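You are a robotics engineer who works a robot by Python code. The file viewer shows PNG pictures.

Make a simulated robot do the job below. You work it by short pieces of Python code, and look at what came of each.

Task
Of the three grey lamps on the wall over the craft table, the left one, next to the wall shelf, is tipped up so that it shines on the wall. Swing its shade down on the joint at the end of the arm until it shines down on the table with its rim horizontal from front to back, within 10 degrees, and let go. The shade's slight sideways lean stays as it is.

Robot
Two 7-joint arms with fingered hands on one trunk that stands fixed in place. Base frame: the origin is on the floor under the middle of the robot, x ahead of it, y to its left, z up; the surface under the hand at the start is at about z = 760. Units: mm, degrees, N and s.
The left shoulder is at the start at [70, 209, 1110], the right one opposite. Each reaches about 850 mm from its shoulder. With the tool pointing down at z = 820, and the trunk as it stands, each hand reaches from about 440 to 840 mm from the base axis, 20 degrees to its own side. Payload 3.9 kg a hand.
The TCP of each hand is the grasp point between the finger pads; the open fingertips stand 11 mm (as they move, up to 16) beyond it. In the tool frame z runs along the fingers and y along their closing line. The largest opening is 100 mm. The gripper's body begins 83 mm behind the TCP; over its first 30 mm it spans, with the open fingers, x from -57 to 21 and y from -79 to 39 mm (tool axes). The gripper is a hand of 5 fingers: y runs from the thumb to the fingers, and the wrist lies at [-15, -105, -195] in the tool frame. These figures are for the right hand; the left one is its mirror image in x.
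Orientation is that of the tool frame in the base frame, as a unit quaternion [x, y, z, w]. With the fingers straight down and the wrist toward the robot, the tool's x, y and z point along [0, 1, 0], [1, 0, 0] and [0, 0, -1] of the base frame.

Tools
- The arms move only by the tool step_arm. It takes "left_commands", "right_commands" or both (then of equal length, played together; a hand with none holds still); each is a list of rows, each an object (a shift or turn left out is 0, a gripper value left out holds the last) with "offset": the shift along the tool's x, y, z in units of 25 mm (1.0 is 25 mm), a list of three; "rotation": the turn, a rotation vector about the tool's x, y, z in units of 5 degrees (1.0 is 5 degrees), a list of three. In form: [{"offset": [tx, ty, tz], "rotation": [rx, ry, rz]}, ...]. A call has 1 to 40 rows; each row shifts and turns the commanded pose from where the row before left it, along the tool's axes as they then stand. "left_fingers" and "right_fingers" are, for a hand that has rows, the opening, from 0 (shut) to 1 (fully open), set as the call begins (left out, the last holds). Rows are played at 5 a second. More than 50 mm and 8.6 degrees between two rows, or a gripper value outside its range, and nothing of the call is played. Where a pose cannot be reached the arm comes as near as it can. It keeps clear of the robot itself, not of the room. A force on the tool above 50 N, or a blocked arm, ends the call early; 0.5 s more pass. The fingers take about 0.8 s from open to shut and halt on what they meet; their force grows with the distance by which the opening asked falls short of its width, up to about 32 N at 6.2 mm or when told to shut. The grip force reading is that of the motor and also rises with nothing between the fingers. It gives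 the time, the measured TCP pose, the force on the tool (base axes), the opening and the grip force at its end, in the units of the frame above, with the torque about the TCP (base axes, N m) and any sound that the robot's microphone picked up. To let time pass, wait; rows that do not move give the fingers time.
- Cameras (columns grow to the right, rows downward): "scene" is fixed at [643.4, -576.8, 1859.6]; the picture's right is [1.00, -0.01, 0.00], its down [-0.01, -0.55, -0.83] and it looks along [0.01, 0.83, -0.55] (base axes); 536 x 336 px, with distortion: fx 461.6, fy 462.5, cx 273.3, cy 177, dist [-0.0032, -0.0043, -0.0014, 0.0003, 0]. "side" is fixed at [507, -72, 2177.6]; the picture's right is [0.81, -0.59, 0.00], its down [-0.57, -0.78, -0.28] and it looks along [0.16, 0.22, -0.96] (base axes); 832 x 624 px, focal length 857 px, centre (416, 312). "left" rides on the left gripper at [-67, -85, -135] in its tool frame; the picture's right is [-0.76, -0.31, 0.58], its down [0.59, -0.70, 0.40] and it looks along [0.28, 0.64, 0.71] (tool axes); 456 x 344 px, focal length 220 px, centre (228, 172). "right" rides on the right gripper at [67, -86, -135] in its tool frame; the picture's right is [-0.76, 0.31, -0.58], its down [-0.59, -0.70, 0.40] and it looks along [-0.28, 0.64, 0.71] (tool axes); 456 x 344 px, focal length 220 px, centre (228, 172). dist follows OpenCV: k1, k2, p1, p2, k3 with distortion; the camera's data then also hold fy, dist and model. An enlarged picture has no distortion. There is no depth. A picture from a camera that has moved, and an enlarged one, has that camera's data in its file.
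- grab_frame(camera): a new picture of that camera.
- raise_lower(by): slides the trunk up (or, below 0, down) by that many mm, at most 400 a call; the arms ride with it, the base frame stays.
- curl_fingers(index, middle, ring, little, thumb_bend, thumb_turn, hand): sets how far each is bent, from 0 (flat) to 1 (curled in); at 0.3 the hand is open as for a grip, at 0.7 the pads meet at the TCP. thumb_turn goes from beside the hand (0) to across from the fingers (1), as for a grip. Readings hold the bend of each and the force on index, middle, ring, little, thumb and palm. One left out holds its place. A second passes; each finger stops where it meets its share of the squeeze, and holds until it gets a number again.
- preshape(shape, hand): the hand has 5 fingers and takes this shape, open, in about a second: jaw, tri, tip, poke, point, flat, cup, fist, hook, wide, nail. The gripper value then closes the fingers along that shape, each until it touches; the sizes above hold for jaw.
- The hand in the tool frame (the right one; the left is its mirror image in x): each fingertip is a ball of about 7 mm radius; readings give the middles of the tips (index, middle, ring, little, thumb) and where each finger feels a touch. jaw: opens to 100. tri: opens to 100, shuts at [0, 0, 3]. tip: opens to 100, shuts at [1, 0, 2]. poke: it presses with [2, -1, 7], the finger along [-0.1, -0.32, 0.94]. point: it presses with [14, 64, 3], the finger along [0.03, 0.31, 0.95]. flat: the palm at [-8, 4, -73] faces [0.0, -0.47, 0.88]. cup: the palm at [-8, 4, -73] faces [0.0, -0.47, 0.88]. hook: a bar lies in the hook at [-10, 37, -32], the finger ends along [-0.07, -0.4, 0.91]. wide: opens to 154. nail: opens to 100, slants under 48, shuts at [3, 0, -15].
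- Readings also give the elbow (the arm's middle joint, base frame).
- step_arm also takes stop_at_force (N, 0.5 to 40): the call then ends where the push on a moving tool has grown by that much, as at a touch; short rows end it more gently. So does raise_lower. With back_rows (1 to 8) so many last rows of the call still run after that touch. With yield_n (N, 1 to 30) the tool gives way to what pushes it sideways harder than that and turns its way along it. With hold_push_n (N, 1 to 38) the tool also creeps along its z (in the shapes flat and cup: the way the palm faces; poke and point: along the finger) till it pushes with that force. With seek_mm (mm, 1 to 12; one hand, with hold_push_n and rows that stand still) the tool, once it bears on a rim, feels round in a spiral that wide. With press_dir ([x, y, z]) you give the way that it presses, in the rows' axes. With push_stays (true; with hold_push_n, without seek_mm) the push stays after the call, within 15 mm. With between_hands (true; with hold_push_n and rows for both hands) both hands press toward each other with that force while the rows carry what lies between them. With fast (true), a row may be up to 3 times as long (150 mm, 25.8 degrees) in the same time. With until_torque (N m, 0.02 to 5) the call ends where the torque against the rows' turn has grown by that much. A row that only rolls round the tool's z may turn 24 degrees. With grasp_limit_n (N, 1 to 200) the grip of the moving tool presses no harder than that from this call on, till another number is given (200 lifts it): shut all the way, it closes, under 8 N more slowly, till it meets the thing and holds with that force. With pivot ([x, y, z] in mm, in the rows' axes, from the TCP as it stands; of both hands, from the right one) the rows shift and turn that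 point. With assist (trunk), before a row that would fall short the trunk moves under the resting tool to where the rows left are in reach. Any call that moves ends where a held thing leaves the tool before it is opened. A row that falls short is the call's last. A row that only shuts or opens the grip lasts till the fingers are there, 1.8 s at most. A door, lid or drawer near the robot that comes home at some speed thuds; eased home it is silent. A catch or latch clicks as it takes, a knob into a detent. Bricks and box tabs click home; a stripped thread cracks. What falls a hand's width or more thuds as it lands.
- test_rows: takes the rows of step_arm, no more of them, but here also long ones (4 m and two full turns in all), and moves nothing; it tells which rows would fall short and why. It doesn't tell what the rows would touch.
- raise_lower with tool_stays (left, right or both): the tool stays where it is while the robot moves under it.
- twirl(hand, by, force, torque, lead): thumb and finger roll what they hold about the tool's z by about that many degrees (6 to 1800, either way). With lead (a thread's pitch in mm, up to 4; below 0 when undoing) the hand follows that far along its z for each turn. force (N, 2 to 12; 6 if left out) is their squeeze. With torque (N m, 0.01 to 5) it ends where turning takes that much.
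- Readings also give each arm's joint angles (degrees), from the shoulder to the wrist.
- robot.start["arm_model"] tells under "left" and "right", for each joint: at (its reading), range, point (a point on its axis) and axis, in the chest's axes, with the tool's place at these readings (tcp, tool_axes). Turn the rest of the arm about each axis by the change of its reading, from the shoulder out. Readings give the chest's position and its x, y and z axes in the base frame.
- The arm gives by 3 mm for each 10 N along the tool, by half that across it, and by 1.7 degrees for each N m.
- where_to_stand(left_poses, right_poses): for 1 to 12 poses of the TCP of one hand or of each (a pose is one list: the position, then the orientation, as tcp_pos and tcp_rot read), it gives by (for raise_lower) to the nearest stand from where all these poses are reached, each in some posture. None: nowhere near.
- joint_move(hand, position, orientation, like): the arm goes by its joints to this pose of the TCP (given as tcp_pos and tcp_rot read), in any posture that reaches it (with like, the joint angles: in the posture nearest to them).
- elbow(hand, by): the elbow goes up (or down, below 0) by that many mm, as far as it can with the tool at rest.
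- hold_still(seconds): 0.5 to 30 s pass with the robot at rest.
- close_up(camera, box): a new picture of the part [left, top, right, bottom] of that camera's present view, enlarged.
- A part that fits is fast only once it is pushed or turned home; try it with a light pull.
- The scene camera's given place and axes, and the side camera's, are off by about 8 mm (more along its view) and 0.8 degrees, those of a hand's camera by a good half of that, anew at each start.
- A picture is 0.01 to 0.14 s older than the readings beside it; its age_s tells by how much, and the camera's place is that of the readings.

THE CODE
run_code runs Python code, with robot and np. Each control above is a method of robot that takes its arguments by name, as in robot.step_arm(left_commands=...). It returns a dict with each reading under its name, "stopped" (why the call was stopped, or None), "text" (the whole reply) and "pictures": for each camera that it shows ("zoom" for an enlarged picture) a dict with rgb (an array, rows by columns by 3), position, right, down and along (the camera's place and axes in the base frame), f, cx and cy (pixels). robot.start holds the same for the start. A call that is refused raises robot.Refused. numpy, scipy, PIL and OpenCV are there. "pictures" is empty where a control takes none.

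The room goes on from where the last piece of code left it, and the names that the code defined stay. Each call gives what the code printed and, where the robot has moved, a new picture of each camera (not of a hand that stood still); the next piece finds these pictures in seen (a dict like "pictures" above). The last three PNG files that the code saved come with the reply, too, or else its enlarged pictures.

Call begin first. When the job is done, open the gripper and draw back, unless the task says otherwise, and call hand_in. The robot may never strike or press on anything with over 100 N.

Request:
begin()

```text
The code runs in /workdir/runs/start0.
t: 0.0
left_tcp_pos: [389.5, 191.3, 1494.8]
left_tcp_rot: [0.708, 0.706, 0.001, 0.001]
left_ft_force: [-1.1, -0.3, 0.2]
left_torque: [-0.04, 0.03, 0.04]
left_finger_gap: 99.9
left_grasp_force: 0.2
left_shape: jaw
left_bend: [0.3, 0.3, 0.3, 0.3, 0.3, 0.98]
left_finger forces: [0.0, 0.0, 0.0, 0.1, 0.1, 0.0]
left_fingertips: [[-6.2, 55.6, 0.1], [11.4, 57.0, 4.8], [27.9, 58.0, -0.6], [43.1, 53.5, -20.7], [0.3, -58.9, 2.7]]
left_joint angles: [164.2, 16.3, 75.0, 31.7, 38.6, 163.9, 122.3]
left_elbow: [155.1, 260.0, 1383.0]
right_tcp_pos: [397.5, -168.2, 1469.2]
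right_tcp_rot: [0.707, 0.707, 0.0, 0.0]
right_ft_force: [-0.2, 0.0, -0.1]
right_torque: [0.01, -0.02, 0.05]
right_finger_gap: 100.0
right_grasp_force: 0.0
right_shape: jaw
right_bend: [0.3, 0.3, 0.3, 0.3, 0.3, 0.98]
right_finger forces: [0.0, 0.0, 0.0, 0.0, 0.0, 0.0]
right_fingertips: [[5.9, 54.9, 0.3], [-10.6, 57.1, 4.1], [-27.9, 56.7, 0.0], [-43.3, 52.8, -20.8], [-0.3, -58.3, 3.1]]
right_joint angles: [169.6, 20.4, 62.3, 47.0, 1.0, -141.3, 78.0]
right_elbow: [133.4, -284.5, 1382.8]
trunk travel left (down, up): [-752.0, 88.0]
chest position: [-1.0, -0.2, 1111.7]
chest axes: [[1.0, 0.0, 0.0], [0.0, 1.0, 0.0], [0.0, 0.0, 1.0]]
at 0 s; pictures: scene, right, left, side
```

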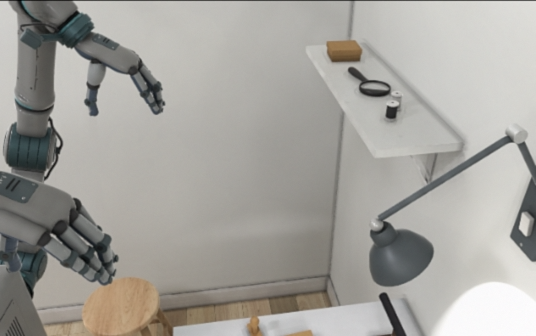

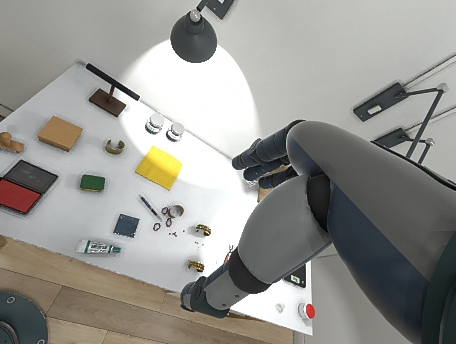

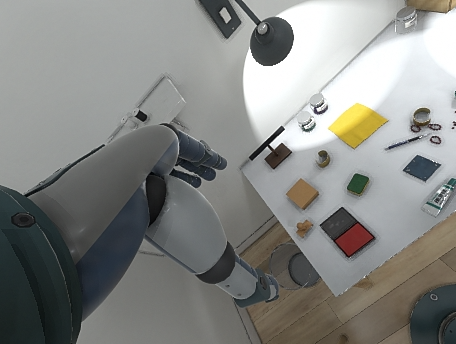

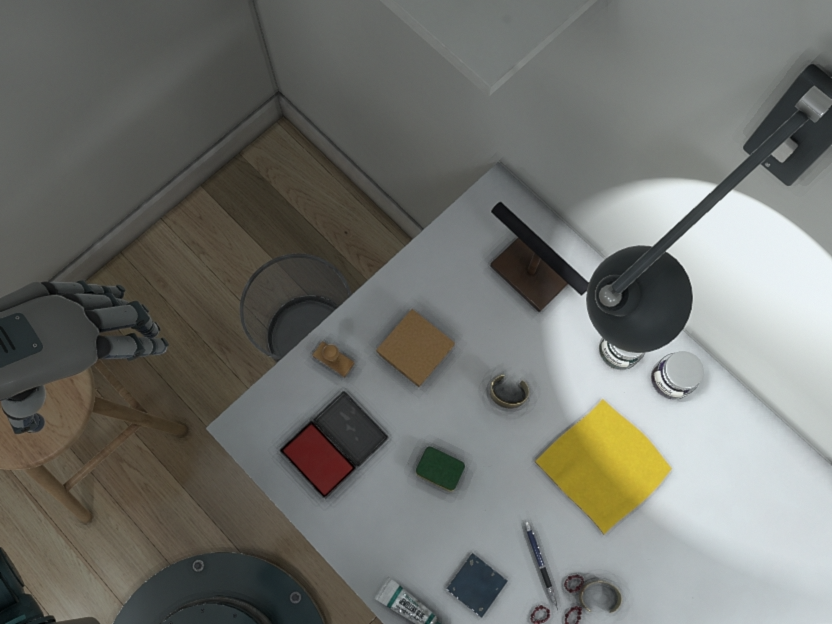

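```python
import json
print(robot.start.keys())
for k,v in robot.start['pictures'].items():
    print(k,{a:(np.round(b,4).tolist() if a!='rgb' and not isinstance(b,str) else (b.shape if a=='rgb' else b)) for a,b in v.items()})
print(robot.start['arm_model'])
z1=robot.close_up(camera='scene',box=[340,190,470,310])
z2=robot.close_up(camera='side',box=[560,220,720,370])
z3=robot.close_up(camera='scene',box=[360,100,536,300])
```

```text
dict_keys(['stopped', 'text', 't', 'left_tcp_pos', 'left_tcp_rot', 'left_ft_force', 'left_torque', 'left_finger_gap', 'left_grasp_force', 'left_shape', 'left_bend', 'left_finger forces', 'left_fingertips', 'left_joint angles', 'left_elbow', 'right_tcp_pos', 'right_tcp_rot', 'right_ft_force', 'right_torque', 'right_finger_gap', 'right_grasp_force', 'right_shape', 'right_bend', 'right_finger forces', 'right_fingertips', 'right_joint angles', 'right_elbow', 'trunk travel left (down, up)', 'chest position', 'chest axes', 'pictures', 'arm_model'])
scene {'position': [643.4, -576.8, 1859.6], 'right': [0.9999, -0.0121, 0.0], 'down': [-0.0067, -0.5511, -0.8344], 'along': [0.0101, 0.8344, -0.5511], 'f': 461.6, 'cx': 273.3, 'cy': 177.0, 'fy': 462.5, 'dist': [-0.0032, -0.0043, -0.0014, 0.0003, 0.0], 'model': 'radial', 'age_s': 0.131, 'rgb': (336, 536, 3)}
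right {'position': [312.2, -103.8, 1604.6], 'right': [0.3057, -0.7575, 0.5767], 'down': [-0.7034, -0.588, -0.3993], 'along': [0.6416, -0.2837, -0.7127], 'f': 219.7, 'cx': 228.0, 'cy': 172.0, 'age_s': 0.116, 'rgb': (344, 456, 3)}
left {'position': [301.5, 123.5, 1629.1], 'right': [-0.3065, -0.7572, -0.5769], 'down': [-0.702, 0.5891, -0.4002], 'along': [0.6429, 0.2823, -0.7121], 'f': 219.7, 'cx': 228.0, 'cy': 172.0, 'age_s': 0.11, 'rgb': (344, 456, 3)}
side {'position': [507.0, -72.0, 2177.6], 'right': [0.8085, -0.5884, 0.0], 'down': [-0.5655, -0.777, -0.2766], 'along': [0.1628, 0.2237, -0.961], 'f': 857.2, 'cx': 416.0, 'cy': 312.0, 'age_s': 0.121, 'rgb': (624, 832, 3)}
{'left': {'at': [164.21, 16.29, 75.05, 31.73, 38.55, 163.86, 122.26], 'range': [[-66.0, 170.0], [-23.0, 147.0], [-147.0, 147.0], [2.0, 144.0], [-164.0, 164.0], [-164.0, 164.0], [-172.0, 172.0]], 'point': [[70.0, 139.5, 0.0], [70.0, 208.7, 0.0], [92.5, 233.0, 79.8], [154.8, 262.0, 271.8], [192.9, 262.9, 376.9], [282.6, 205.8, 579.8], [315.8, 205.8, 535.9]], 'axis': [[0.0, -1.0, 0.0], [-0.9623, 0.0, 0.2721], [-0.2612, -0.2804, -0.9237], [0.91, 0.2477, -0.3325], [-0.3915, 0.2493, -0.8858], [-0.8857, 0.4622, -0.0431], [-0.6033, 0.0004, 0.7975]], 'slides': [False, False, False, False, False, False, False], 'tcp': [388.2, 190.7, 385.0], 'tool_axes': [[0.0, 1.0, -0.0005], [1.0, 0.0, 0.0019], [0.0019, -0.0005, -1.0]]}, 'right': {'at': [169.6, 20.43, 62.28, 47.02, 0.98, -141.27, 77.95], 'range': [[-66.0, 170.0], [-23.0, 147.0], [-147.0, 147.0], [2.0, 144.0], [-164.0, 164.0], [-164.0, 164.0], [-172.0, 172.0]], 'point': [[70.0, -139.5, 0.0], [70.0, -208.7, 0.0], [84.6, -238.9, 79.7], [133.9, -284.7, 272.1], [180.1, -269.3, 372.7], [292.6, -184.8, 553.6], [325.7, -184.8, 509.6]], 'axis': [[0.0, -1.0, 0.0], [0.9836, 0.0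, -0.1805], [0.1692, -0.3491, 0.9217], [-0.8414, 0.4358, 0.3195], [0.4908, 0.3689, 0.7893], [0.9773, -0.1807, 0.1104], [0.602, 0.0001, -0.7985]], 'slides': [False, False, False, False, False, False, False], 'tcp': [397.8, -169.8, 358.6], 'tool_axes': [[0.0, 1.0, 0.0001], [1.0, 0.0, 0.0002], [0.0002, 0.0001, -1.0]]}}
at 0 s; pictures: 002_zoom.png, 003_zoom.png, 004_zoom.png
```

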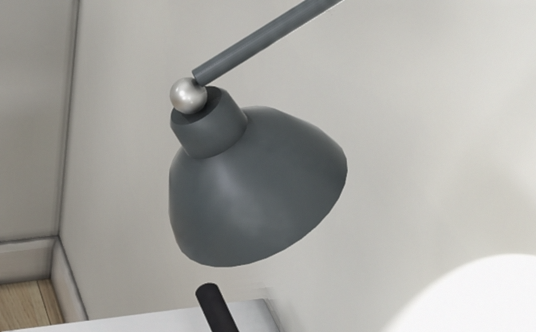

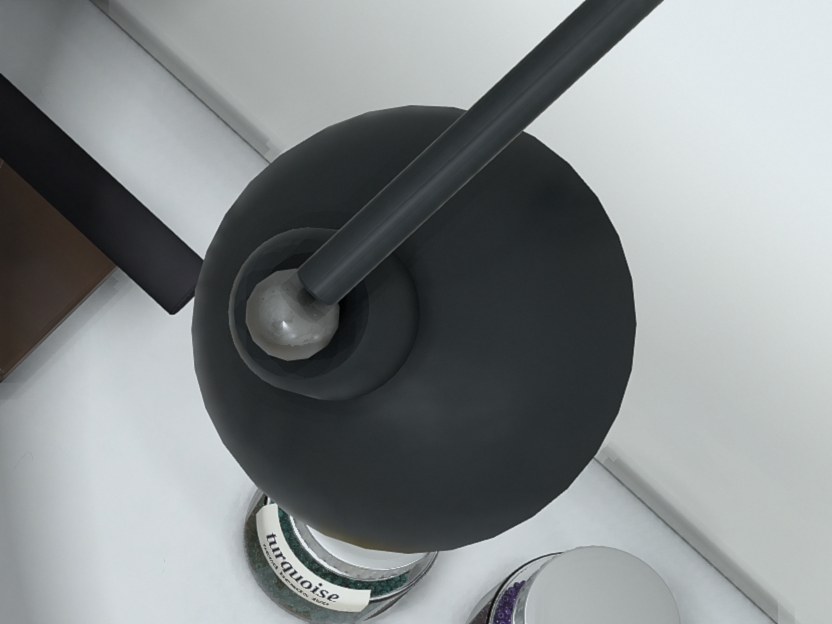

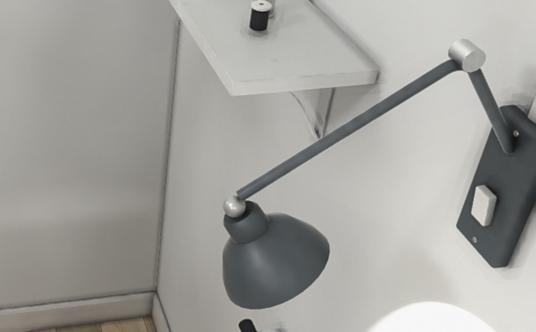

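```python
from PIL import Image
import cv2
from scipy.spatial.transform import Rotation as R
def ray(p,u,v):
    r=np.array(p['right']);d=np.array(p['down']);a=np.array(p['along'])
    x=(u-p['cx'])/p['f'];y=(v-p['cy'])/p.get('fy',p['f'])
    w=a+x*r+y*d
    return np.array(p['position'],float),w/np.linalg.norm(w)
def proj(p,X):
    X=np.asarray(X,float)-np.array(p['position'])
    z=X@np.array(p['along'])
    return np.stack([p['cx']+p['f']*(X@np.array(p['right']))/z,p['cy']+p.get('fy',p['f'])*(X@np.array(p['down']))/z],-1)
def tri(rays):
    A=np.zeros((3,3));b=np.zeros(3)
    for o,w in rays:
        M=np.eye(3)-np.outer(w,w);A+=M;b+=M@o
    X=np.linalg.solve(A,b)
    return X,[float(np.linalg.norm(np.cross(X-o,w))) for o,w in rays]
Z1=z1['pictures']['zoom'];Z2=z2['pictures']['zoom'];Z3=z3['pictures']['zoom']
z4=robot.close_up(camera='left',box=[225,0,325,75]);Z4=z4['pictures']['zoom']
z5=robot.close_up(camera='right',box=[145,0,245,75]);Z5=z5['pictures']['zoom']
for Z in (Z1,Z2,Z3,Z4,Z5): print({k:v for k,v in Z.items() if k!='rgb'},Z['rgb'].shape)
print(tri([ray(Z1,188,95),ray(Z2,292,314)]))
```

```text
{'position': array([ 643.4, -576.8, 1859.6]), 'right': array([ 0.9999, -0.0121,  0.    ]), 'down': array([-0.0067, -0.5511, -0.8344]), 'along': array([ 0.0101,  0.8344, -0.5511]), 'f': 1274.4, 'cx': -96.2, 'cy': -35.9, 'age_s': 0.131} (332, 536, 3)
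{'position': array([ 507. ,  -72. , 2177.6]), 'right': array([ 0.8085, -0.5884,  0.    ]), 'down': array([-0.5655, -0.777 , -0.2766]), 'along': array([ 0.1628,  0.2237, -0.961 ]), 'f': 3566.0, 'cx': -515.8, 'cy': 382.7, 'age_s': 0.121} (624, 832, 3)
{'position': array([ 643.4, -576.8, 1859.6]), 'right': array([ 0.9999, -0.0121,  0.    ]), 'down': array([-0.0067, -0.5511, -0.8344]), 'along': array([ 0.0101,  0.8344, -0.5511]), 'f': 765.6, 'cx': 63.3, 'cy': 127.2, 'age_s': 0.131} (332, 536, 3)
{'position': array([ 301.5,  123.5, 1629.1]), 'right': array([-0.3065, -0.7572, -0.5769]), 'down': array([-0.702 ,  0.5891, -0.4002]), 'along': array([ 0.6429,  0.2823, -0.7121]), 'f': 1001.9, 'cx': 13.7, 'cy': 784.3, 'age_s': 0.11} (344, 456, 3)
{'position': array([ 312.2, -103.8, 1604.6]), 'right': array([ 0.3057, -0.7575,  0.5767]), 'down': array([-0.7034, -0.588 , -0.3993]), 'along': array([ 0.6416, -0.2837, -0.7127]), 'f': 1001.9, 'cx': 378.5, 'cy': 784.3, 'age_s': 0.116} (344, 456, 3)
(array([ 815.64720228,   17.43929535, 1369.12390141]), [6.339108384632938, 6.339108384633089])
at 0 s; pictures: 005_zoom.png, 006_zoom.png
```

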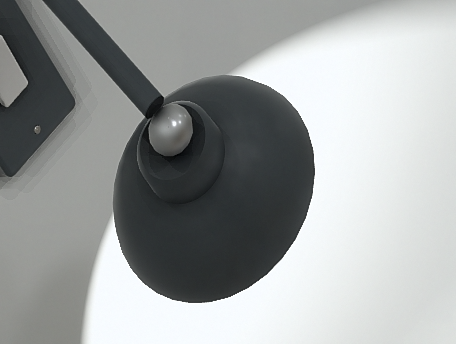

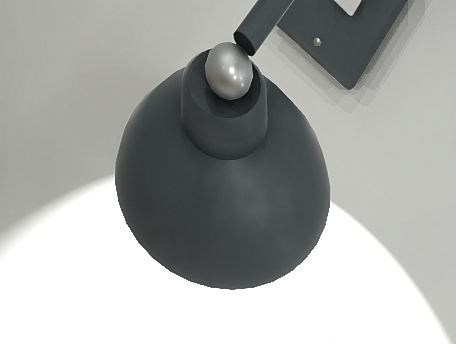

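```python
rs=[ray(Z1,188,95),ray(Z2,292,314),ray(Z4,171,129),ray(Z5,229,70)]
print('ball',tri(rs)); print(tri(rs[2:])); print(tri([rs[0],rs[2],rs[3]]));print(tri([rs[1],rs[2],rs[3]]))
S=robot.start['pictures']
print('elbow',tri([ray(Z3,466,54),ray(S['side'],815,104)]))
print('screw low',tri([ray(Z3,475,240),ray(S['side'],768,164),ray(Z4,38,129),ray(Z5,317,42)]))
print('table corner far left',tri([ray(S['scene'],406,299),ray(S['side'],498,163),ray(S['left'],241,165),ray(S['right'],79,62)]))
print('table corner near left',tri([ray(S['side'],207,428),ray(S['left'],335,296)]))
print('shelf corner',tri([ray(S['side'],490,91),ray(S['scene'],374,155)]))
z6=robot.close_up(camera='side',box=[692,40,832,200])
z7=robot.close_up(camera='right',box=[330,40,456,190])
z8=robot.close_up(camera='scene',box=[470,110,536,270])
```

```text
ball (array([ 815.64654498,   15.00019654, 1368.0892268 ]), [7.113342606452987, 6.470594714617722, 2.6013572869691193, 4.67052467060036])
(array([ 826.38599002,   12.99550728, 1361.7441556 ]), [1.8211743357499066, 1.8211743357503836])
(array([ 820.23904995,   14.49944043, 1367.17502263]), [5.302258995315413, 3.8412365416987133, 3.2629704959767274])
(array([ 810.66335061,   14.3384323 , 1368.92911225]), [3.2941558453116357, 2.2738359573510576, 5.337938738344127])
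elbow (array([1004.44588616,   27.13684105, 1532.70329444]), [7.691559207401534, 7.6915592074018555])
screw low (array([1086.15642623,   36.15117684, 1298.86984071]), [9.50402366007965, 8.716248750767631, 2.456253397660325, 5.641659353820385])
table corner far left (array([1042.84869698,  382.71351323,  776.95812911]), [14.80030265379665, 18.85926564723469, 10.187667029044226, 8.502696430418368])
table corner near left (array([361.84202853, 275.40447758, 863.71102393]), [2.6388440083445013, 2.6388440083444293])
shelf corner (array([ 865.51955919,  276.45811078, 1348.90065756]), [5.584413909238733, 5.584413909238568])
at 0 s; pictures: 007_zoom.png, 008_zoom.png, 009_zoom.png
```

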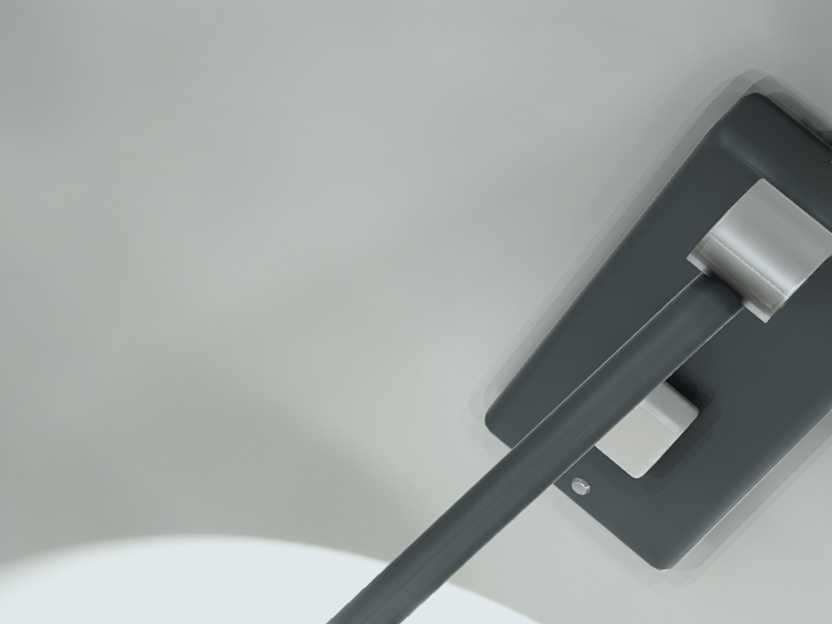

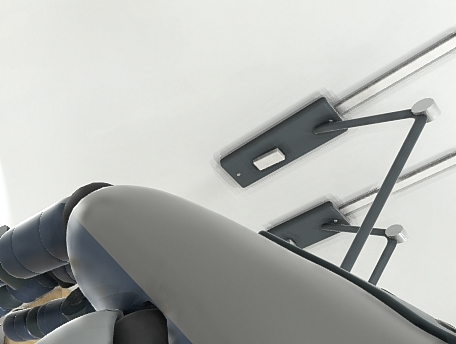

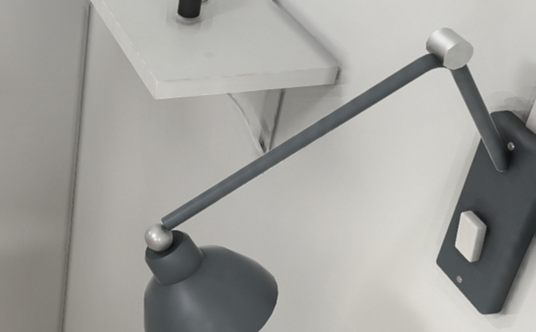

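```python
from scipy.optimize import least_squares
from scipy.spatial import ConvexHull
def mask_contour(Z,thr,seed,open_k=0):
    g=cv2.GaussianBlur(Z['rgb'].astype(np.float32).mean(2),(0,0),0.8)
    m=(g<thr).astype(np.uint8)
    if open_k: m=cv2.morphologyEx(m,cv2.MORPH_OPEN,cv2.getStructuringElement(cv2.MORPH_ELLIPSE,(open_k,open_k)))
    n,l=cv2.connectedComponents(m)
    m=(l==l[seed[1],seed[0]]).astype(np.uint8)
    cs,_=cv2.findContours(m,cv2.RETR_EXTERNAL,cv2.CHAIN_APPROX_NONE)
    return max(cs,key=len)[:,0,:].astype(float)
C1=mask_contour(Z1,135,(260,200),3)
C2=mask_contour(Z2,95,(500,400),3)
C4=mask_contour(Z4,105,(240,230),3)
C5=mask_contour(Z5,125,(230,230),3)
def sel(C,f): return np.array([c for c in C if f(*c)])[::4]
P1=sel(C1,lambda u,v:(v>160 or u>255) and v>100 and v<272)
P2=sel(C2,lambda u,v:((u>545 and v>145 and u<650 and v<500) or (190<u<240 and 310<v<470) or (240<u<450 and 100<v<200 and v>100+ (400-u)*0.1)))
P4=sel(C4,lambda u,v:(v>165 and u>100) or (u>205))
P5=sel(C5,lambda u,v:v>90)
def show(Zs,Ps,name,curves=None):
    ims=[]
    for i,(Z,P) in enumerate(zip(Zs,Ps)):
        im=Z['rgb'].copy()
        if curves is not None:
            for c in curves[i]: cv2.polylines(im,[np.round(c).astype(np.int32)],True,(0,255,0),1)
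        for u,v in P: cv2.circle(im,(int(u),int(v)),1,(255,0,0),-1)
        im=cv2.resize(im,(int(im.shape[1]*400/im.shape[0]),400)); 
        pad=np.zeros((400,660,3),np.uint8);pad[:,:im.shape[1]]=im[:,:660];ims.append(pad)
    if len(ims)%2: ims.append(np.zeros_like(ims[0]))
    Image.fromarray(np.vstack([np.hstack(ims[i:i+2]) for i in range(0,len(ims),2)])).save(name)
show([Z1,Z2,Z4,Z5],[P1,P2,P4,P5],'c.png')
```

```text
at 0 s; pictures: c.png
```

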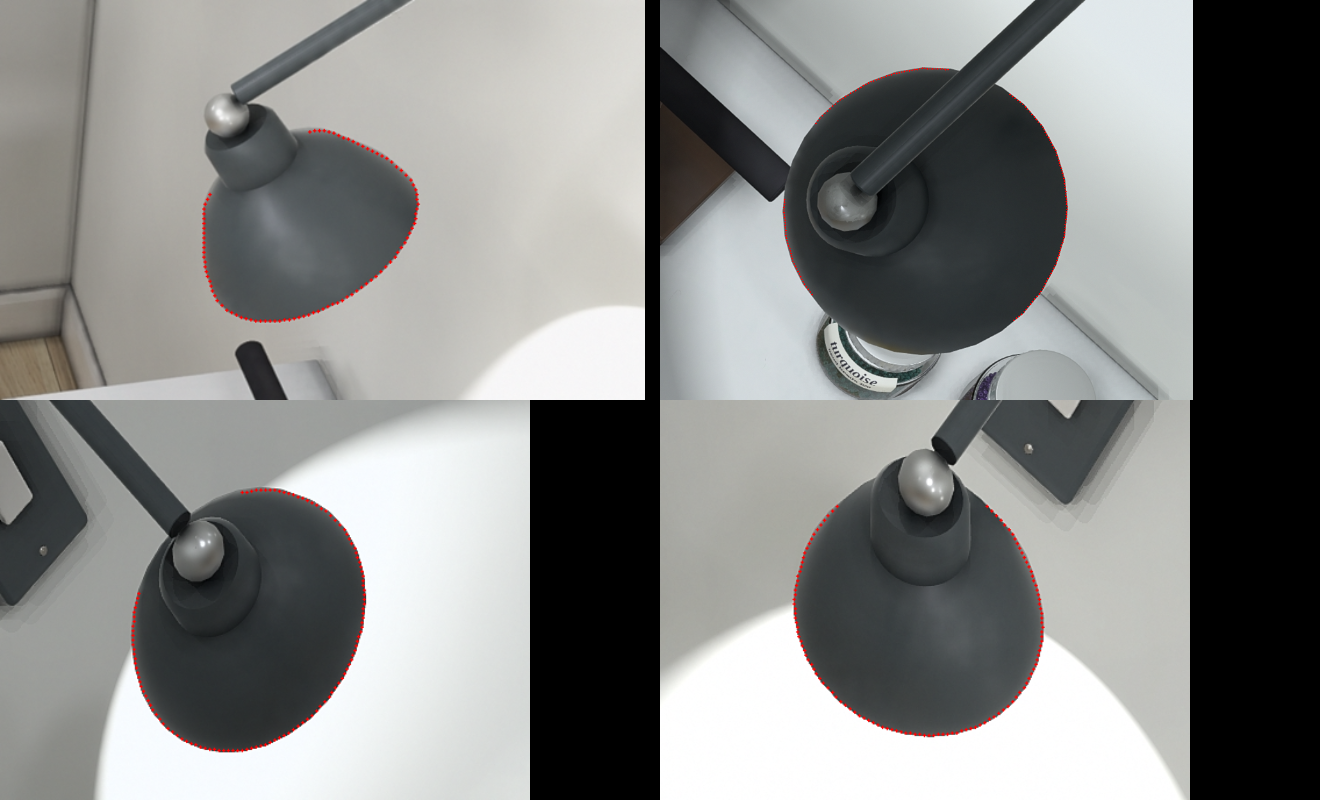

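```python
def axis_of(p,l):
    # p: tilt toward +x, l: lean toward +y (deg)
    p=np.radians(p);l=np.radians(l)
    return np.array([np.sin(p)*np.cos(l),np.sin(l),-np.cos(p)*np.cos(l)])
th=np.linspace(0,2*np.pi,90,endpoint=False)
def ring(B,a,s,r):
    e1=np.cross(a,[0,1,0]);e1/=np.linalg.norm(e1);e2=np.cross(a,e1)
    return B+a*s+r*(np.outer(np.cos(th),e1)+np.outer(np.sin(th),e2))
def hull_res(pts,P):
    h=ConvexHull(pts)
    return (P@h.equations[:,:2].T+h.equations[:,2]).max(1), pts[h.vertices]
B0=np.array([818,15,1366.])
views=[(Z1,P1,(188,95)),(Z2,P2,(292,314)),(Z4,P4,(171,129)),(Z5,P5,(229,70))]
def model(x,views,B=B0,curves=False):
    a=axis_of(x[0],x[1]); prof=x[2:].reshape(-1,2)
    out=[];cv=[]
    for Z,P,b in views:
        off=np.array(b)-proj(Z,B)
        pts=np.vstack([proj(Z,ring(B,a,s,r)) for s,r in prof])+off
        d,h=hull_res(pts,P)
        sc=np.linalg.norm(B-Z['position'])/Z['f']
        out.append(d*sc);cv.append([h,proj(Z,ring(B,a,*prof[-1]))+off])
    return cv if curves else np.concatenate(out)
x0=np.array([30,-5, 50,35, 75,48, 100,56.])
f=least_squares(model,x0,args=(views,),loss='soft_l1',f_scale=0.5)
print(f.x,np.std(f.fun))
show([v[0] for v in views],[v[1][:1] for v in views],'c.png',model(f.x,views,curves=True))
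fit0=f.x.copy()
```

```text
[35.0940961  -8.49571645 52.4332274  42.30109987 74.92278214 54.02047271
 87.01328085 56.88576566] 0.7873320053982512
at 0 s; pictures: c.png
```

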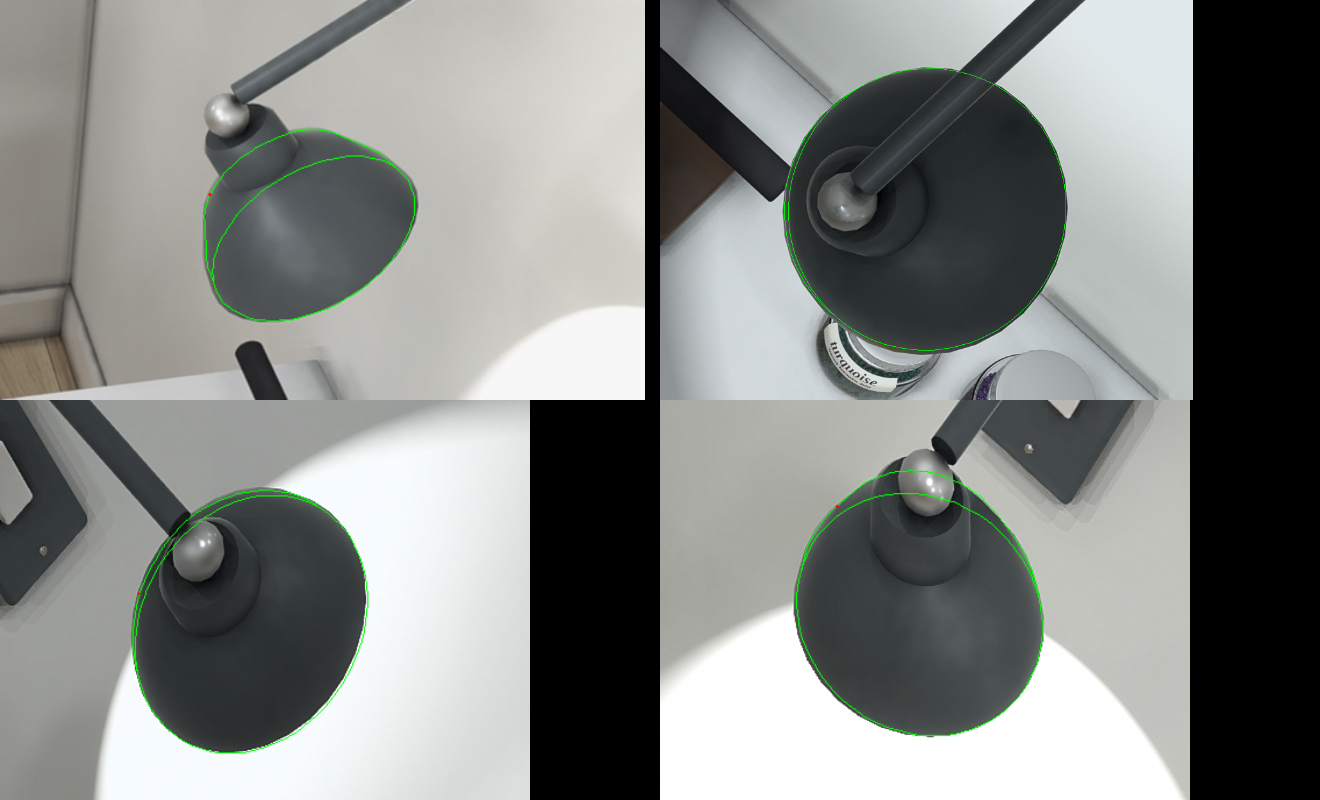

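```python
def onz(p,u,v,z):
    o,w=ray(p,u,v);return o+w*(z-o[2])/w[2]
for uv in [(498,163),(832,462),(207,428),(385,624)]:
    print(uv,onz(S['side'],*uv,760).round(0))
for uv in [(79,62),(0,121),(0,236),(312,335)]:
    print(uv,onz(S['right'],*uv,760).round(0))
AM=robot.start['arm_model']
def fk(hand,q,chest=np.array([-1,-0.2,1111.7])):
    m=AM[hand];Rm=np.eye(3);t=np.zeros(3);pts=[]
    for i in range(7):
        ax=np.array(m['axis'][i]);ax=ax/np.linalg.norm(ax);p=np.array(m['point'][i])
        pts.append(Rm@p+t+chest)
        Ri=R.from_rotvec(ax*np.radians(q[i]-m['at'][i])).as_matrix()
        t=Rm@(p-Ri@p)+t;Rm=Rm@Ri
    return Rm@np.array(m['tcp'])+t+chest,Rm@np.array(m['tool_axes']).T,pts
def ik(hand,pos,Rm,chest,q0,w=0.02):
    rg=np.array(AM[hand]['range']);mid=rg.mean(1);half=(rg[:,1]-rg[:,0])/2
    def r(q):
        p,M,_=fk(hand,q,chest)
        return np.concatenate([p-pos,200*R.from_matrix(M@Rm.T).as_rotvec(),w*50*((q-mid)/half)**3])
    s=least_squares(r,np.clip(q0,rg[:,0]+.1,rg[:,1]-.1),bounds=(rg[:,0],rg[:,1]))
    return s.x,np.linalg.norm(s.fun[:3]),np.degrees(np.linalg.norm(s.fun[3:6])/200)
def toolR(yaw,pitch,roll=0,hand='right'):
    base=np.array([[0,0,-1],[0,1,0],[1,0,0]],float).T if hand=='right' else np.array([[0,0,1],[0,-1,0],[1,0,0]],float).T
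    return (R.from_euler('z',yaw,degrees=True)*R.from_euler('y',-pitch,degrees=True)*R.from_euler('x',roll,degrees=True)).as_matrix()@base
a0=axis_of(35,-8.5)
G=B0+77*a0
print(G)
ch=np.array([-1,-0.2,1111.7+80])
rng=np.random.default_rng(0)
for hand,yaw in (('right',0),('right',-6),('left',0),('left',5)):
  for pitch in (10,20,30):
    Rm=toolR(yaw,pitch,-8,hand)
    sols=[]
    rg=np.array(AM[hand]['range'])
    for k in range(8):
        q,e,er=ik(hand,G,Rm,ch,rng.uniform(rg[:,0],rg[:,1]))
        sols.append((round(e,1),round(er,1),q.round(0).tolist()))
    sols.sort()
    print(hand,yaw,pitch,sols[0],sols[1])
    pose=list(G)+list(R.from_matrix(Rm).as_quat())
    try: print('   ',robot.where_to_stand(**{hand+'_poses':[[float(v) for v in pose]]})['text'])
    except Exception as e: print(e)
```

```text
(498, 163) [1033.  398.  760.]
(832, 462) [1148. -350.  760.]
(207, 428) [350. 300. 760.]
(385, 624) [ 411. -123.  760.]
(79, 62) [1047.  386.  760.]
(0, 121) [650. 339. 760.]
(0, 236) [383.  92. 760.]
(312, 335) [  566. -1185.   760.]
[ 861.68026697    3.61867534 1303.61811379]
right 0 10 (np.float64(0.0), np.float64(0.0), [95.0, 7.0, 107.0, 34.0, -52.0, -17.0, -142.0]) (np.float64(0.0), np.float64(0.0), [95.0, 7.0, 107.0, 34.0, -52.0, -17.0, -142.0])
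    by: None
right 0 20 (np.float64(0.0), np.float64(0.0), [85.0, 4.0, 129.0, 35.0, -52.0, -17.0, -170.0]) (np.float64(0.0), np.float64(0.0), [86.0, 5.0, 124.0, 35.0, 128.0, 15.0, -2.0])
    by: None
right 0 30 (np.float64(0.0), np.float64(0.0), [82.0, 0.0, 138.0, 29.0, 146.0, 23.0, -44.0]) (np.float64(0.0), np.float64(0.0), [85.0, -23.0, -126.0, 29.0, 38.0, 46.0, -43.0])
    by: None
right -6 10 (np.float64(0.0), np.float64(0.0), [100.0, 8.0, 90.0, 38.0, 95.0, 6.0, 75.0]) (np.float64(0.0), np.float64(0.0), [100.0, 8.0, 90.0, 38.0, 95.0, 6.0, 75.0])
    by: None
right -6 20 (np.float64(0.0), np.float64(0.0), [88.0, 7.0, 115.0, 40.0, -78.0, -4.0, -140.0]) (np.float64(0.0), np.float64(0.0), [99.0, 9.0, 85.0, 40.0, 94.0, -8.0, 80.0])
    by: None
right -6 30 (np.float64(0.0), np.float64(0.0), [96.0, 6.0, 83.0, 35.0, 88.0, -21.0, 87.0]) (np.float64(0.0), np.float64(0.0), [96.0, 6.0, 83.0, 35.0, 88.0, -21.0, 87.0])
    by: None
left 0 10 (np.float64(0.0), np.float64(0.0), [86.0, 6.0, 126.0, 35.0, 130.0, 17.0, 13.0]) (np.float64(0.0), np.float64(0.0), [86.0, 6.0, 126.0, 35.0, 130.0, 17.0, 13.0])
    by: None
left 0 20 (np.float64(0.0), np.float64(0.0), [82.0, 2.0, 139.0, 30.0, 146.0, 24.0, -26.0]) (np.float64(0.0), np.float64(0.0), [99.0, 6.0, 72.0, 30.0, 80.0, -31.0, 132.0])
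    by: None
left 0 30 (np.float64(2.8), np.float64(0.5), [87.0, -5.0, 142.0, 11.0, 159.0, 42.0, -57.0]) (np.float64(2.8), np.float64(0.5), [87.0, -5.0, 142.0, 11.0, 159.0, 42.0, -57.0])
    by: None
left 5 10 (np.float64(0.0), np.float64(0.0), [86.0, 7.0, 122.0, 40.0, 117.0, 7.0, 34.0]) (np.float64(0.0), np.float64(0.0), [101.0, 10.0, 79.0, 40.0, 86.0, -12.0, 115.0])
    by: None
left 5 20 (np.float64(0.0), np.float64(0.0), [79.0, 1.0, 142.0, 36.0, 142.0, 15.0, -23.0]) (np.float64(0.0), np.float64(0.0), [97.0, 8.0, 81.0, 36.0, 86.0, -24.0, 112.0])
    by: None
left 5 30 (np.float64(0.0), np.float64(0.0), [98.0, -2.0, 52.0, 21.0, -92.0, 44.0, -82.0]) (np.float64(0.0), np.float64(0.0), [98.0, -2.0, 52.0, 21.0, -92.0, 44.0, -82.0])
    by: None
at 0 s; pictures: scene, side
```

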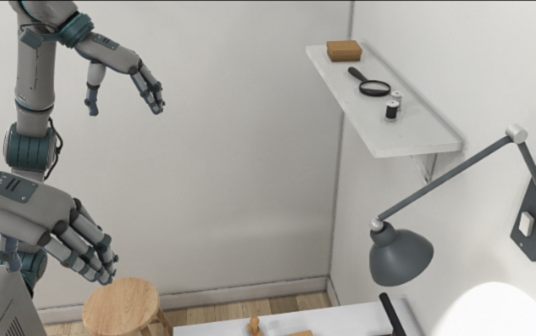

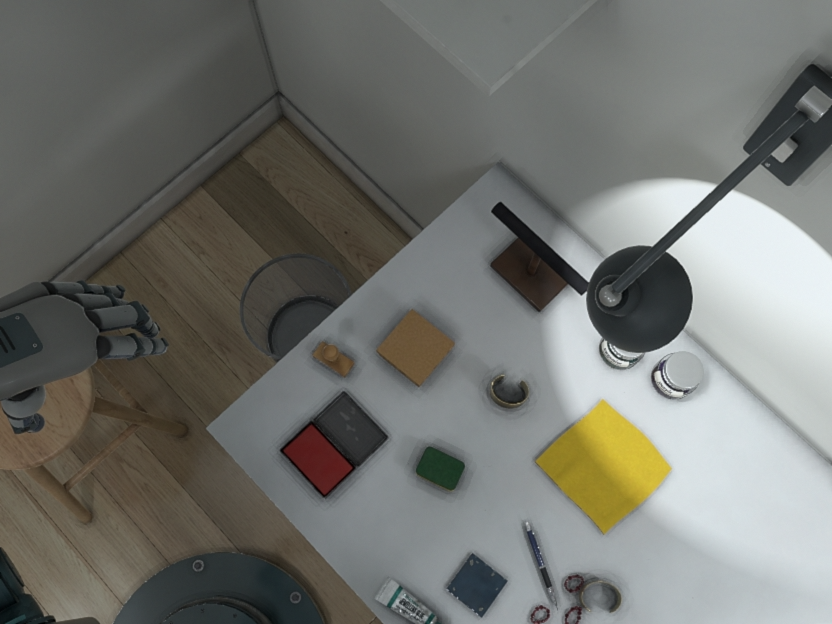

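```python
Z6=z6['pictures']['zoom'];Z8=z8['pictures']['zoom']
def planen(Z,a,b):
    n=np.cross(ray(Z,*a)[1],ray(Z,*b)[1]);return n/np.linalg.norm(n)
n1=np.cross(ray(Z2,318,285)[1],ray(Z6,720,292)[1]);n2=planen(Z8,(166,222),(435,61))
n3=planen(Z4,(154,107),(58,0));n4=planen(Z5,(244,42),(274,0))
Ns=np.array([n/np.linalg.norm(n) for n in (n1,n2,n3,n4)])
for idx in ([0,1],[0,1,2,3],[1,2],[2,3]):
    d=np.linalg.svd(Ns[idx])[2][-1];d*=np.sign(d[0]);print(idx,d.round(3),np.degrees(np.arctan2(d[1],d[0])).round(1))
d=onz(Z6,688,258,1533)-onz(Z6,766,322,1533);print('cyl',d,np.degrees(np.arctan2(-d[0],d[1])))
d=onz(Z6,486,424,1290)-onz(Z6,660,571,1290);print('plate',d,np.degrees(np.arctan2(-d[0],d[1])))
for hand,yaw in (('left',8),('left',13),('right',-10)):
  for pitch in (8,20):
    for dx in (0,-10,-20,-35):
        Rm=toolR(yaw,pitch,-10,hand)
        pose=list(G+[dx,0,0])+list(R.from_matrix(Rm).as_quat())
        print(hand,yaw,pitch,dx,robot.where_to_stand(**{hand+'_poses':[[float(v) for v in pose]]})['text'])
```

```text
[0, 1] [0.793 0.048 0.608] 3.5
[0, 1, 2, 3] [0.791 0.048 0.61 ] 3.5
[1, 2] [0.791 0.045 0.61 ] 3.3
[2, 3] [0.782 0.049 0.622] 3.6
cyl [-2.97556217 21.12544926  0.        ] 8.01748343127026
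plate [-9.12126106 64.3750583   0.        ] 8.06452103158169
left 8 8 0 by: None
left 8 8 -10 by: None
left 8 8 -20 by: None
left 8 8 -35 by: 0.0
left 8 20 0 by: None
left 8 20 -10 by: None
left 8 20 -20 by: None
left 8 20 -35 by: 0.0
left 13 8 0 by: None
left 13 8 -10 by: None
left 13 8 -20 by: None
left 13 8 -35 by: 0.0
left 13 20 0 by: None
left 13 20 -10 by: None
left 13 20 -20 by: None
left 13 20 -35 by: 0.0
right -10 8 0 by: None
right -10 8 -10 by: None
right -10 8 -20 by: None
right -10 8 -35 by: None
right -10 20 0 by: None
right -10 20 -10 by: None
right -10 20 -20 by: None
right -10 20 -35 by: 0.0
at 0 s; pictures: scene, side
```

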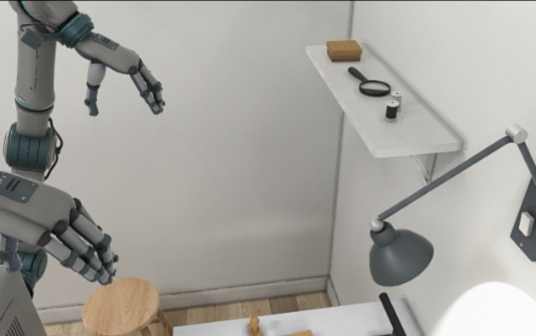

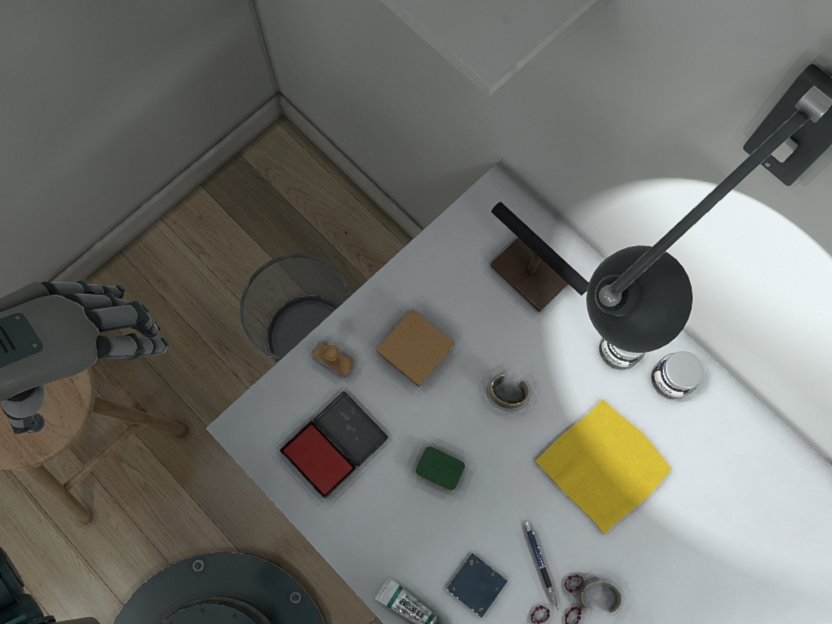

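```python
r=robot.raise_lower(by=85);print(r['text'])
ch=np.array(r['chest position'])
Rg=toolR(9,12,-11,'left')
print(Rg.round(3))
hinge=np.array([-np.sin(np.radians(8)),np.cos(np.radians(8)),0])
rg=np.array(AM['left']['range'])
G=B0+72*a0
for name,pos,Rm in [('pre',G-230*Rg[:,2],Rg),('grip',G,Rg),('end',B0+R.from_rotvec(hinge*np.radians(34)).apply(G-B0),R.from_rotvec(hinge*np.radians(34)).as_matrix()@Rg)]:
    sols=set()
    for k in range(25):
        q,e,er=ik('left',pos,Rm,ch,rng.uniform(rg[:,0],rg[:,1]))
        if e<1: sols.add(tuple(q.round(0).tolist())+tuple(fk('left',q,ch)[2][3].round(0).tolist()))
    print(name,pos.round(0))
    for s in sorted(sols): print('   ',s)
    print(robot.where_to_stand(left_poses=[[float(v) for v in list(pos)+list(R.from_matrix(Rm).as_quat())]])['text'])
```

```text
t: 1.6
left_tcp_pos: [388.7, 190.4, 1581.2]
left_tcp_rot: [0.708, 0.706, 0.001, 0.001]
left_ft_force: [-0.3, 0.3, 0.1]
left_torque: [0.01, 0.01, 0.01]
left_finger_gap: 99.9
left_grasp_force: 0.0
left_shape: jaw
left_bend: [0.3, 0.3, 0.3, 0.3, 0.3, 0.98]
left_finger forces: [0.0, 0.0, 0.1, 0.1, 0.0, 0.0]
left_fingertips: [[-6.2, 55.6, 0.1], [11.4, 57.0, 4.8], [27.9, 58.0, -0.6], [43.1, 53.5, -20.7], [0.3, -58.9, 2.7]]
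left_joint angles: [164.2, 16.4, 75.1, 31.8, 38.7, 163.7, 122.4]
left_elbow: [156.0, 263.8, 1465.2]
right_tcp_pos: [397.5, -170.4, 1553.3]
right_tcp_rot: [0.707, 0.707, 0.0, 0.0]
right_ft_force: [0.2, 0.7, 0.0]
right_torque: [0.0, 0.02, -0.01]
right_finger_gap: 100.0
right_grasp_force: 0.1
right_shape: jaw
right_bend: [0.3, 0.3, 0.3, 0.3, 0.3, 0.98]
right_finger forces: [0.1, 0.1, 0.0, 0.0, 0.0, 0.0]
right_fingertips: [[5.9, 54.9, 0.3], [-10.6, 57.1, 4.1], [-27.9, 56.7, 0.0], [-43.3, 52.8, -20.8], [-0.3, -58.3, 3.1]]
right_joint angles: [169.8, 20.5, 62.0, 47.3, 1.0, -140.9, 77.7]
right_elbow: [132.5, -283.1, 1466.4]
trunk travel left (down, up): [-837.0, 3.0]
chest position: [0.1, -0.9, 1196.3]
chest axes: [[1.0, 0.0, -0.0001], [0.0, 1.0, 0.0], [0.0001, 0.0, 1.0]]
[[-0.231  0.114  0.966]
 [ 0.157 -0.976  0.153]
 [ 0.96   0.187  0.208]]
pre [ 637.  -31. 1260.]
    (-62.0, 147.0, -116.0, 113.0, -35.0, 63.0, -158.0, 302.0, 342.0, 1306.0)
    (57.0, 28.0, 127.0, 113.0, -26.0, 46.0, 145.0, 304.0, 320.0, 1067.0)
    (139.0, 18.0, 41.0, 113.0, -33.0, 70.0, -137.0, 269.0, 279.0, 1394.0)
    (156.0, -9.0, 23.0, 113.0, -164.0, -76.0, 115.0, 208.0, 150.0, 1444.0)
by: 0.0
grip [ 859.    4. 1308.]
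    (81.0, 6.0, 129.0, 44.0, -121.0, -3.0, -91.0, 359.0, 215.0, 1171.0)
    (82.0, 7.0, 127.0, 44.0, 45.0, 2.0, 102.0, 359.0, 217.0, 1174.0)
    (97.0, 11.0, 89.0, 44.0, 115.0, -14.0, 77.0, 356.0, 235.0, 1230.0)
    (107.0, 9.0, 63.0, 44.0, -64.0, 23.0, -98.0, 350.0, 226.0, 1268.0)
by: None
end [ 8.200e+02 -1.000e+00  1.296e+03]
    (109.0, 14.0, 87.0, 49.0, 76.0, 29.0, 124.0, 343.0, 247.0, 1286.0)
    (116.0, 12.0, 70.0, 49.0, -76.0, -22.0, -44.0, 333.0, 241.0, 1313.0)
    (134.0, -8.0, 13.0, 49.0, -121.0, 16.0, 39.0, 296.0, 161.0, 1371.0)
by: 0.0
at 2 s; pictures: scene, right, left, side
```

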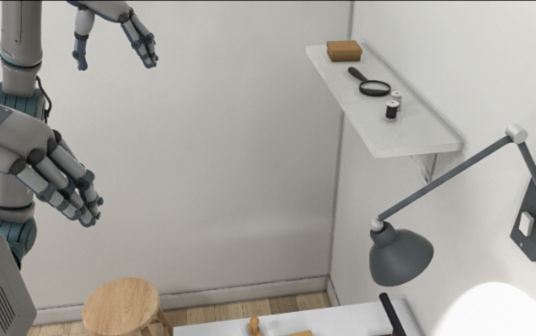

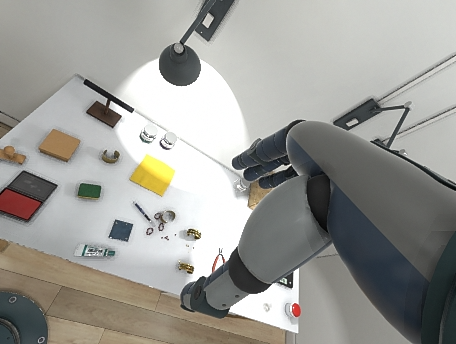

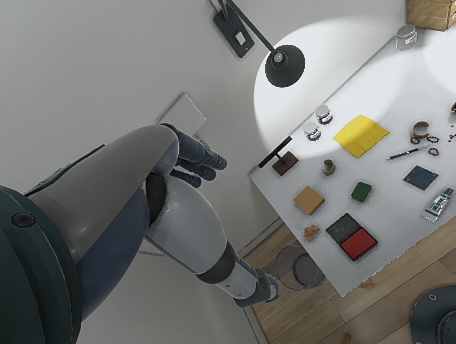

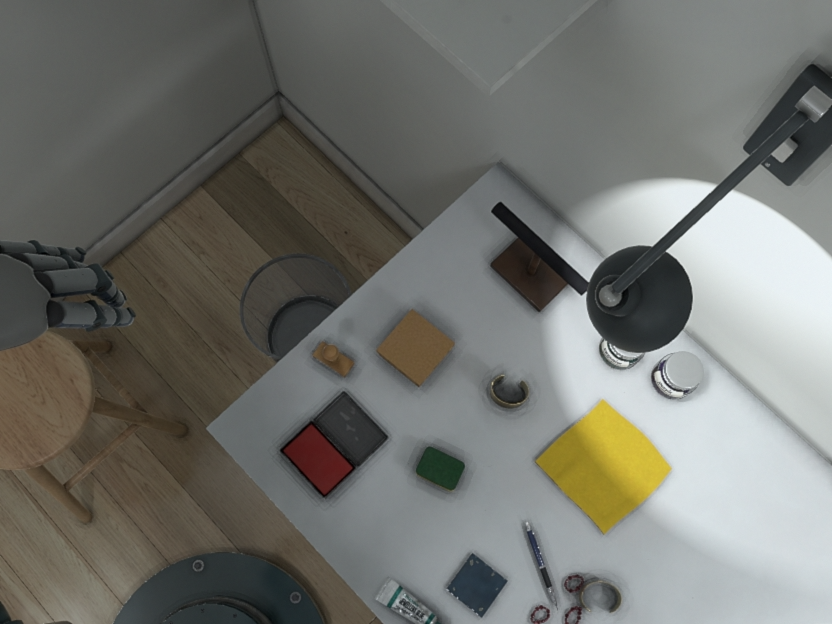

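```python
def ik_near(hand,pos,Rm,chest,q0):
    rg=np.array(AM[hand]['range'])
    def r(q):
        p,M,_=fk(hand,q,chest)
        return np.concatenate([p-pos,200*R.from_matrix(M@Rm.T).as_rotvec(),0.02*(q-q0)])
    s=least_squares(r,np.clip(q0,rg[:,0]+.1,rg[:,1]-.1),bounds=(rg[:,0],rg[:,1]))
    return s.x,np.linalg.norm(s.fun[:3])
def grasp_frame(az,tilt,a=a0):
    # hand frame: x up the shade axis, z perpendicular to it (turned az about the axis), then pitched down by tilt about the hinge
    x=-a; y=-(hinge-(hinge@x)*x); y/=np.linalg.norm(y); z=np.cross(x,y)
    M=np.stack([x,y,z],1)
    M=R.from_rotvec(x*np.radians(az)).as_matrix()@M
    return R.from_rotvec(-M[:,1]*np.radians(tilt)).as_matrix()@M
for az,tilt in ((8,18),(14,18),(14,10),(20,18)):
    Rg=grasp_frame(az,tilt)
    z=Rg[:,2];print('az',az,'tilt',tilt,'yaw,pitch',np.degrees([np.arctan2(z[1],z[0]),np.arcsin(z[2])]).round(1))
    for qs in ([100,10,85,42,100,-20,90],[100,10,85,42,-80,20,-90]):
        qg,e=ik_near('left',G,Rg,ch,np.array(qs,float))
        q=qg.copy()
        for d in np.arange(10,231,10): q,e1=ik_near('left',G-d*Rg[:,2],Rg,ch,q)
        qp=q.copy();q=qg.copy();mx=0
        for t in np.arange(2,35,2):
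            Q=R.from_rotvec(hinge*np.radians(t));qn,e2=ik_near('left',B0+Q.apply(G-B0),Q.as_matrix()@Rg,ch,q);mx=max(mx,abs(qn-q).max());q=qn
        print('  pre',qp.round(0),round(e1,1),'grip',qg.round(0),round(e,1),'end',q.round(0),round(e2,1),'maxstep',round(mx,1))
```

```text
az 8 tilt 18 yaw,pitch [11.5 14.4]
  pre [ 67.  30. 113. 110. 164. -51.  16.] 0.0 grip [ 95.  10.  89.  43. 117. -21.  79.] 0.0 end [131.   0.  31.  54. 164.   0. 105.] 0.0 maxstep 16.2
  pre [ 105.   32.   73.  110.  -44.   68. -164.] 0.0 grip [  98.   10.   83.   43.  -70.   23. -109.] 0.0 end [ 131.    0.   30.   54.   25.   -0. -115.] 0.0 maxstep 7.4
az 14 tilt 18 yaw,pitch [17.1 12.7]
  pre [ 64.  21. 116. 105. 164. -59.  14.] 0.0 grip [ 96.   8.  88.  43. 138. -27.  65.] 0.0 end [135.  -9.  17.  52. 138.   1. 149.] 0.0 maxstep 47.3
  pre [ 107.   24.   73.  105.  -41.   78. -168.] 0.0 grip [  99.    8.   80.   43.  -53.   29. -125.] 0.0 end [ 133.   -5.   26.   53.   87.    6. -172.] 0.2 maxstep 25.0
az 14 tilt 10 yaw,pitch [19.9 20.2]
  pre [ 72.  21. 100.  98. 152. -66.  34.] 0.0 grip [ 90.   4.  96.  37. 119. -31.  72.] 0.0 end [ 73.  -8. 147.  52. 164. -37. -12.] 19.6 maxstep 23.1
  pre [  94.   21.   77.   98.  -58.   80. -172.] 0.0 grip [  94.    4.   87.   37.  -71.   34. -123.] 0.0 end [ 119.   10.   63.   57.   32.   27. -172.] 0.0 maxstep 7.2
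az 20 tilt 18 yaw,pitch [22.6 10.7]
  pre [ 66.  12. 115.  99. 164. -68.  17.] 0.0 grip [ 95.   5.  91.  41. 150. -32.  55.] 0.0 end [ 81. -13. 147.  40. 164. -44.  -4.] 27.5 maxstep 34.9
  pre [ 106.   16.   75.   99.  -38.   85. -172.] 0.0 grip [  99.    5.   81.   41.  -43.   34. -136.] 0.0 end [ 133.   -9.   23.   51.   89.   13. -172.] 1.2 maxstep 20.6
at 2 s; pictures: none, as the robot has not moved
```

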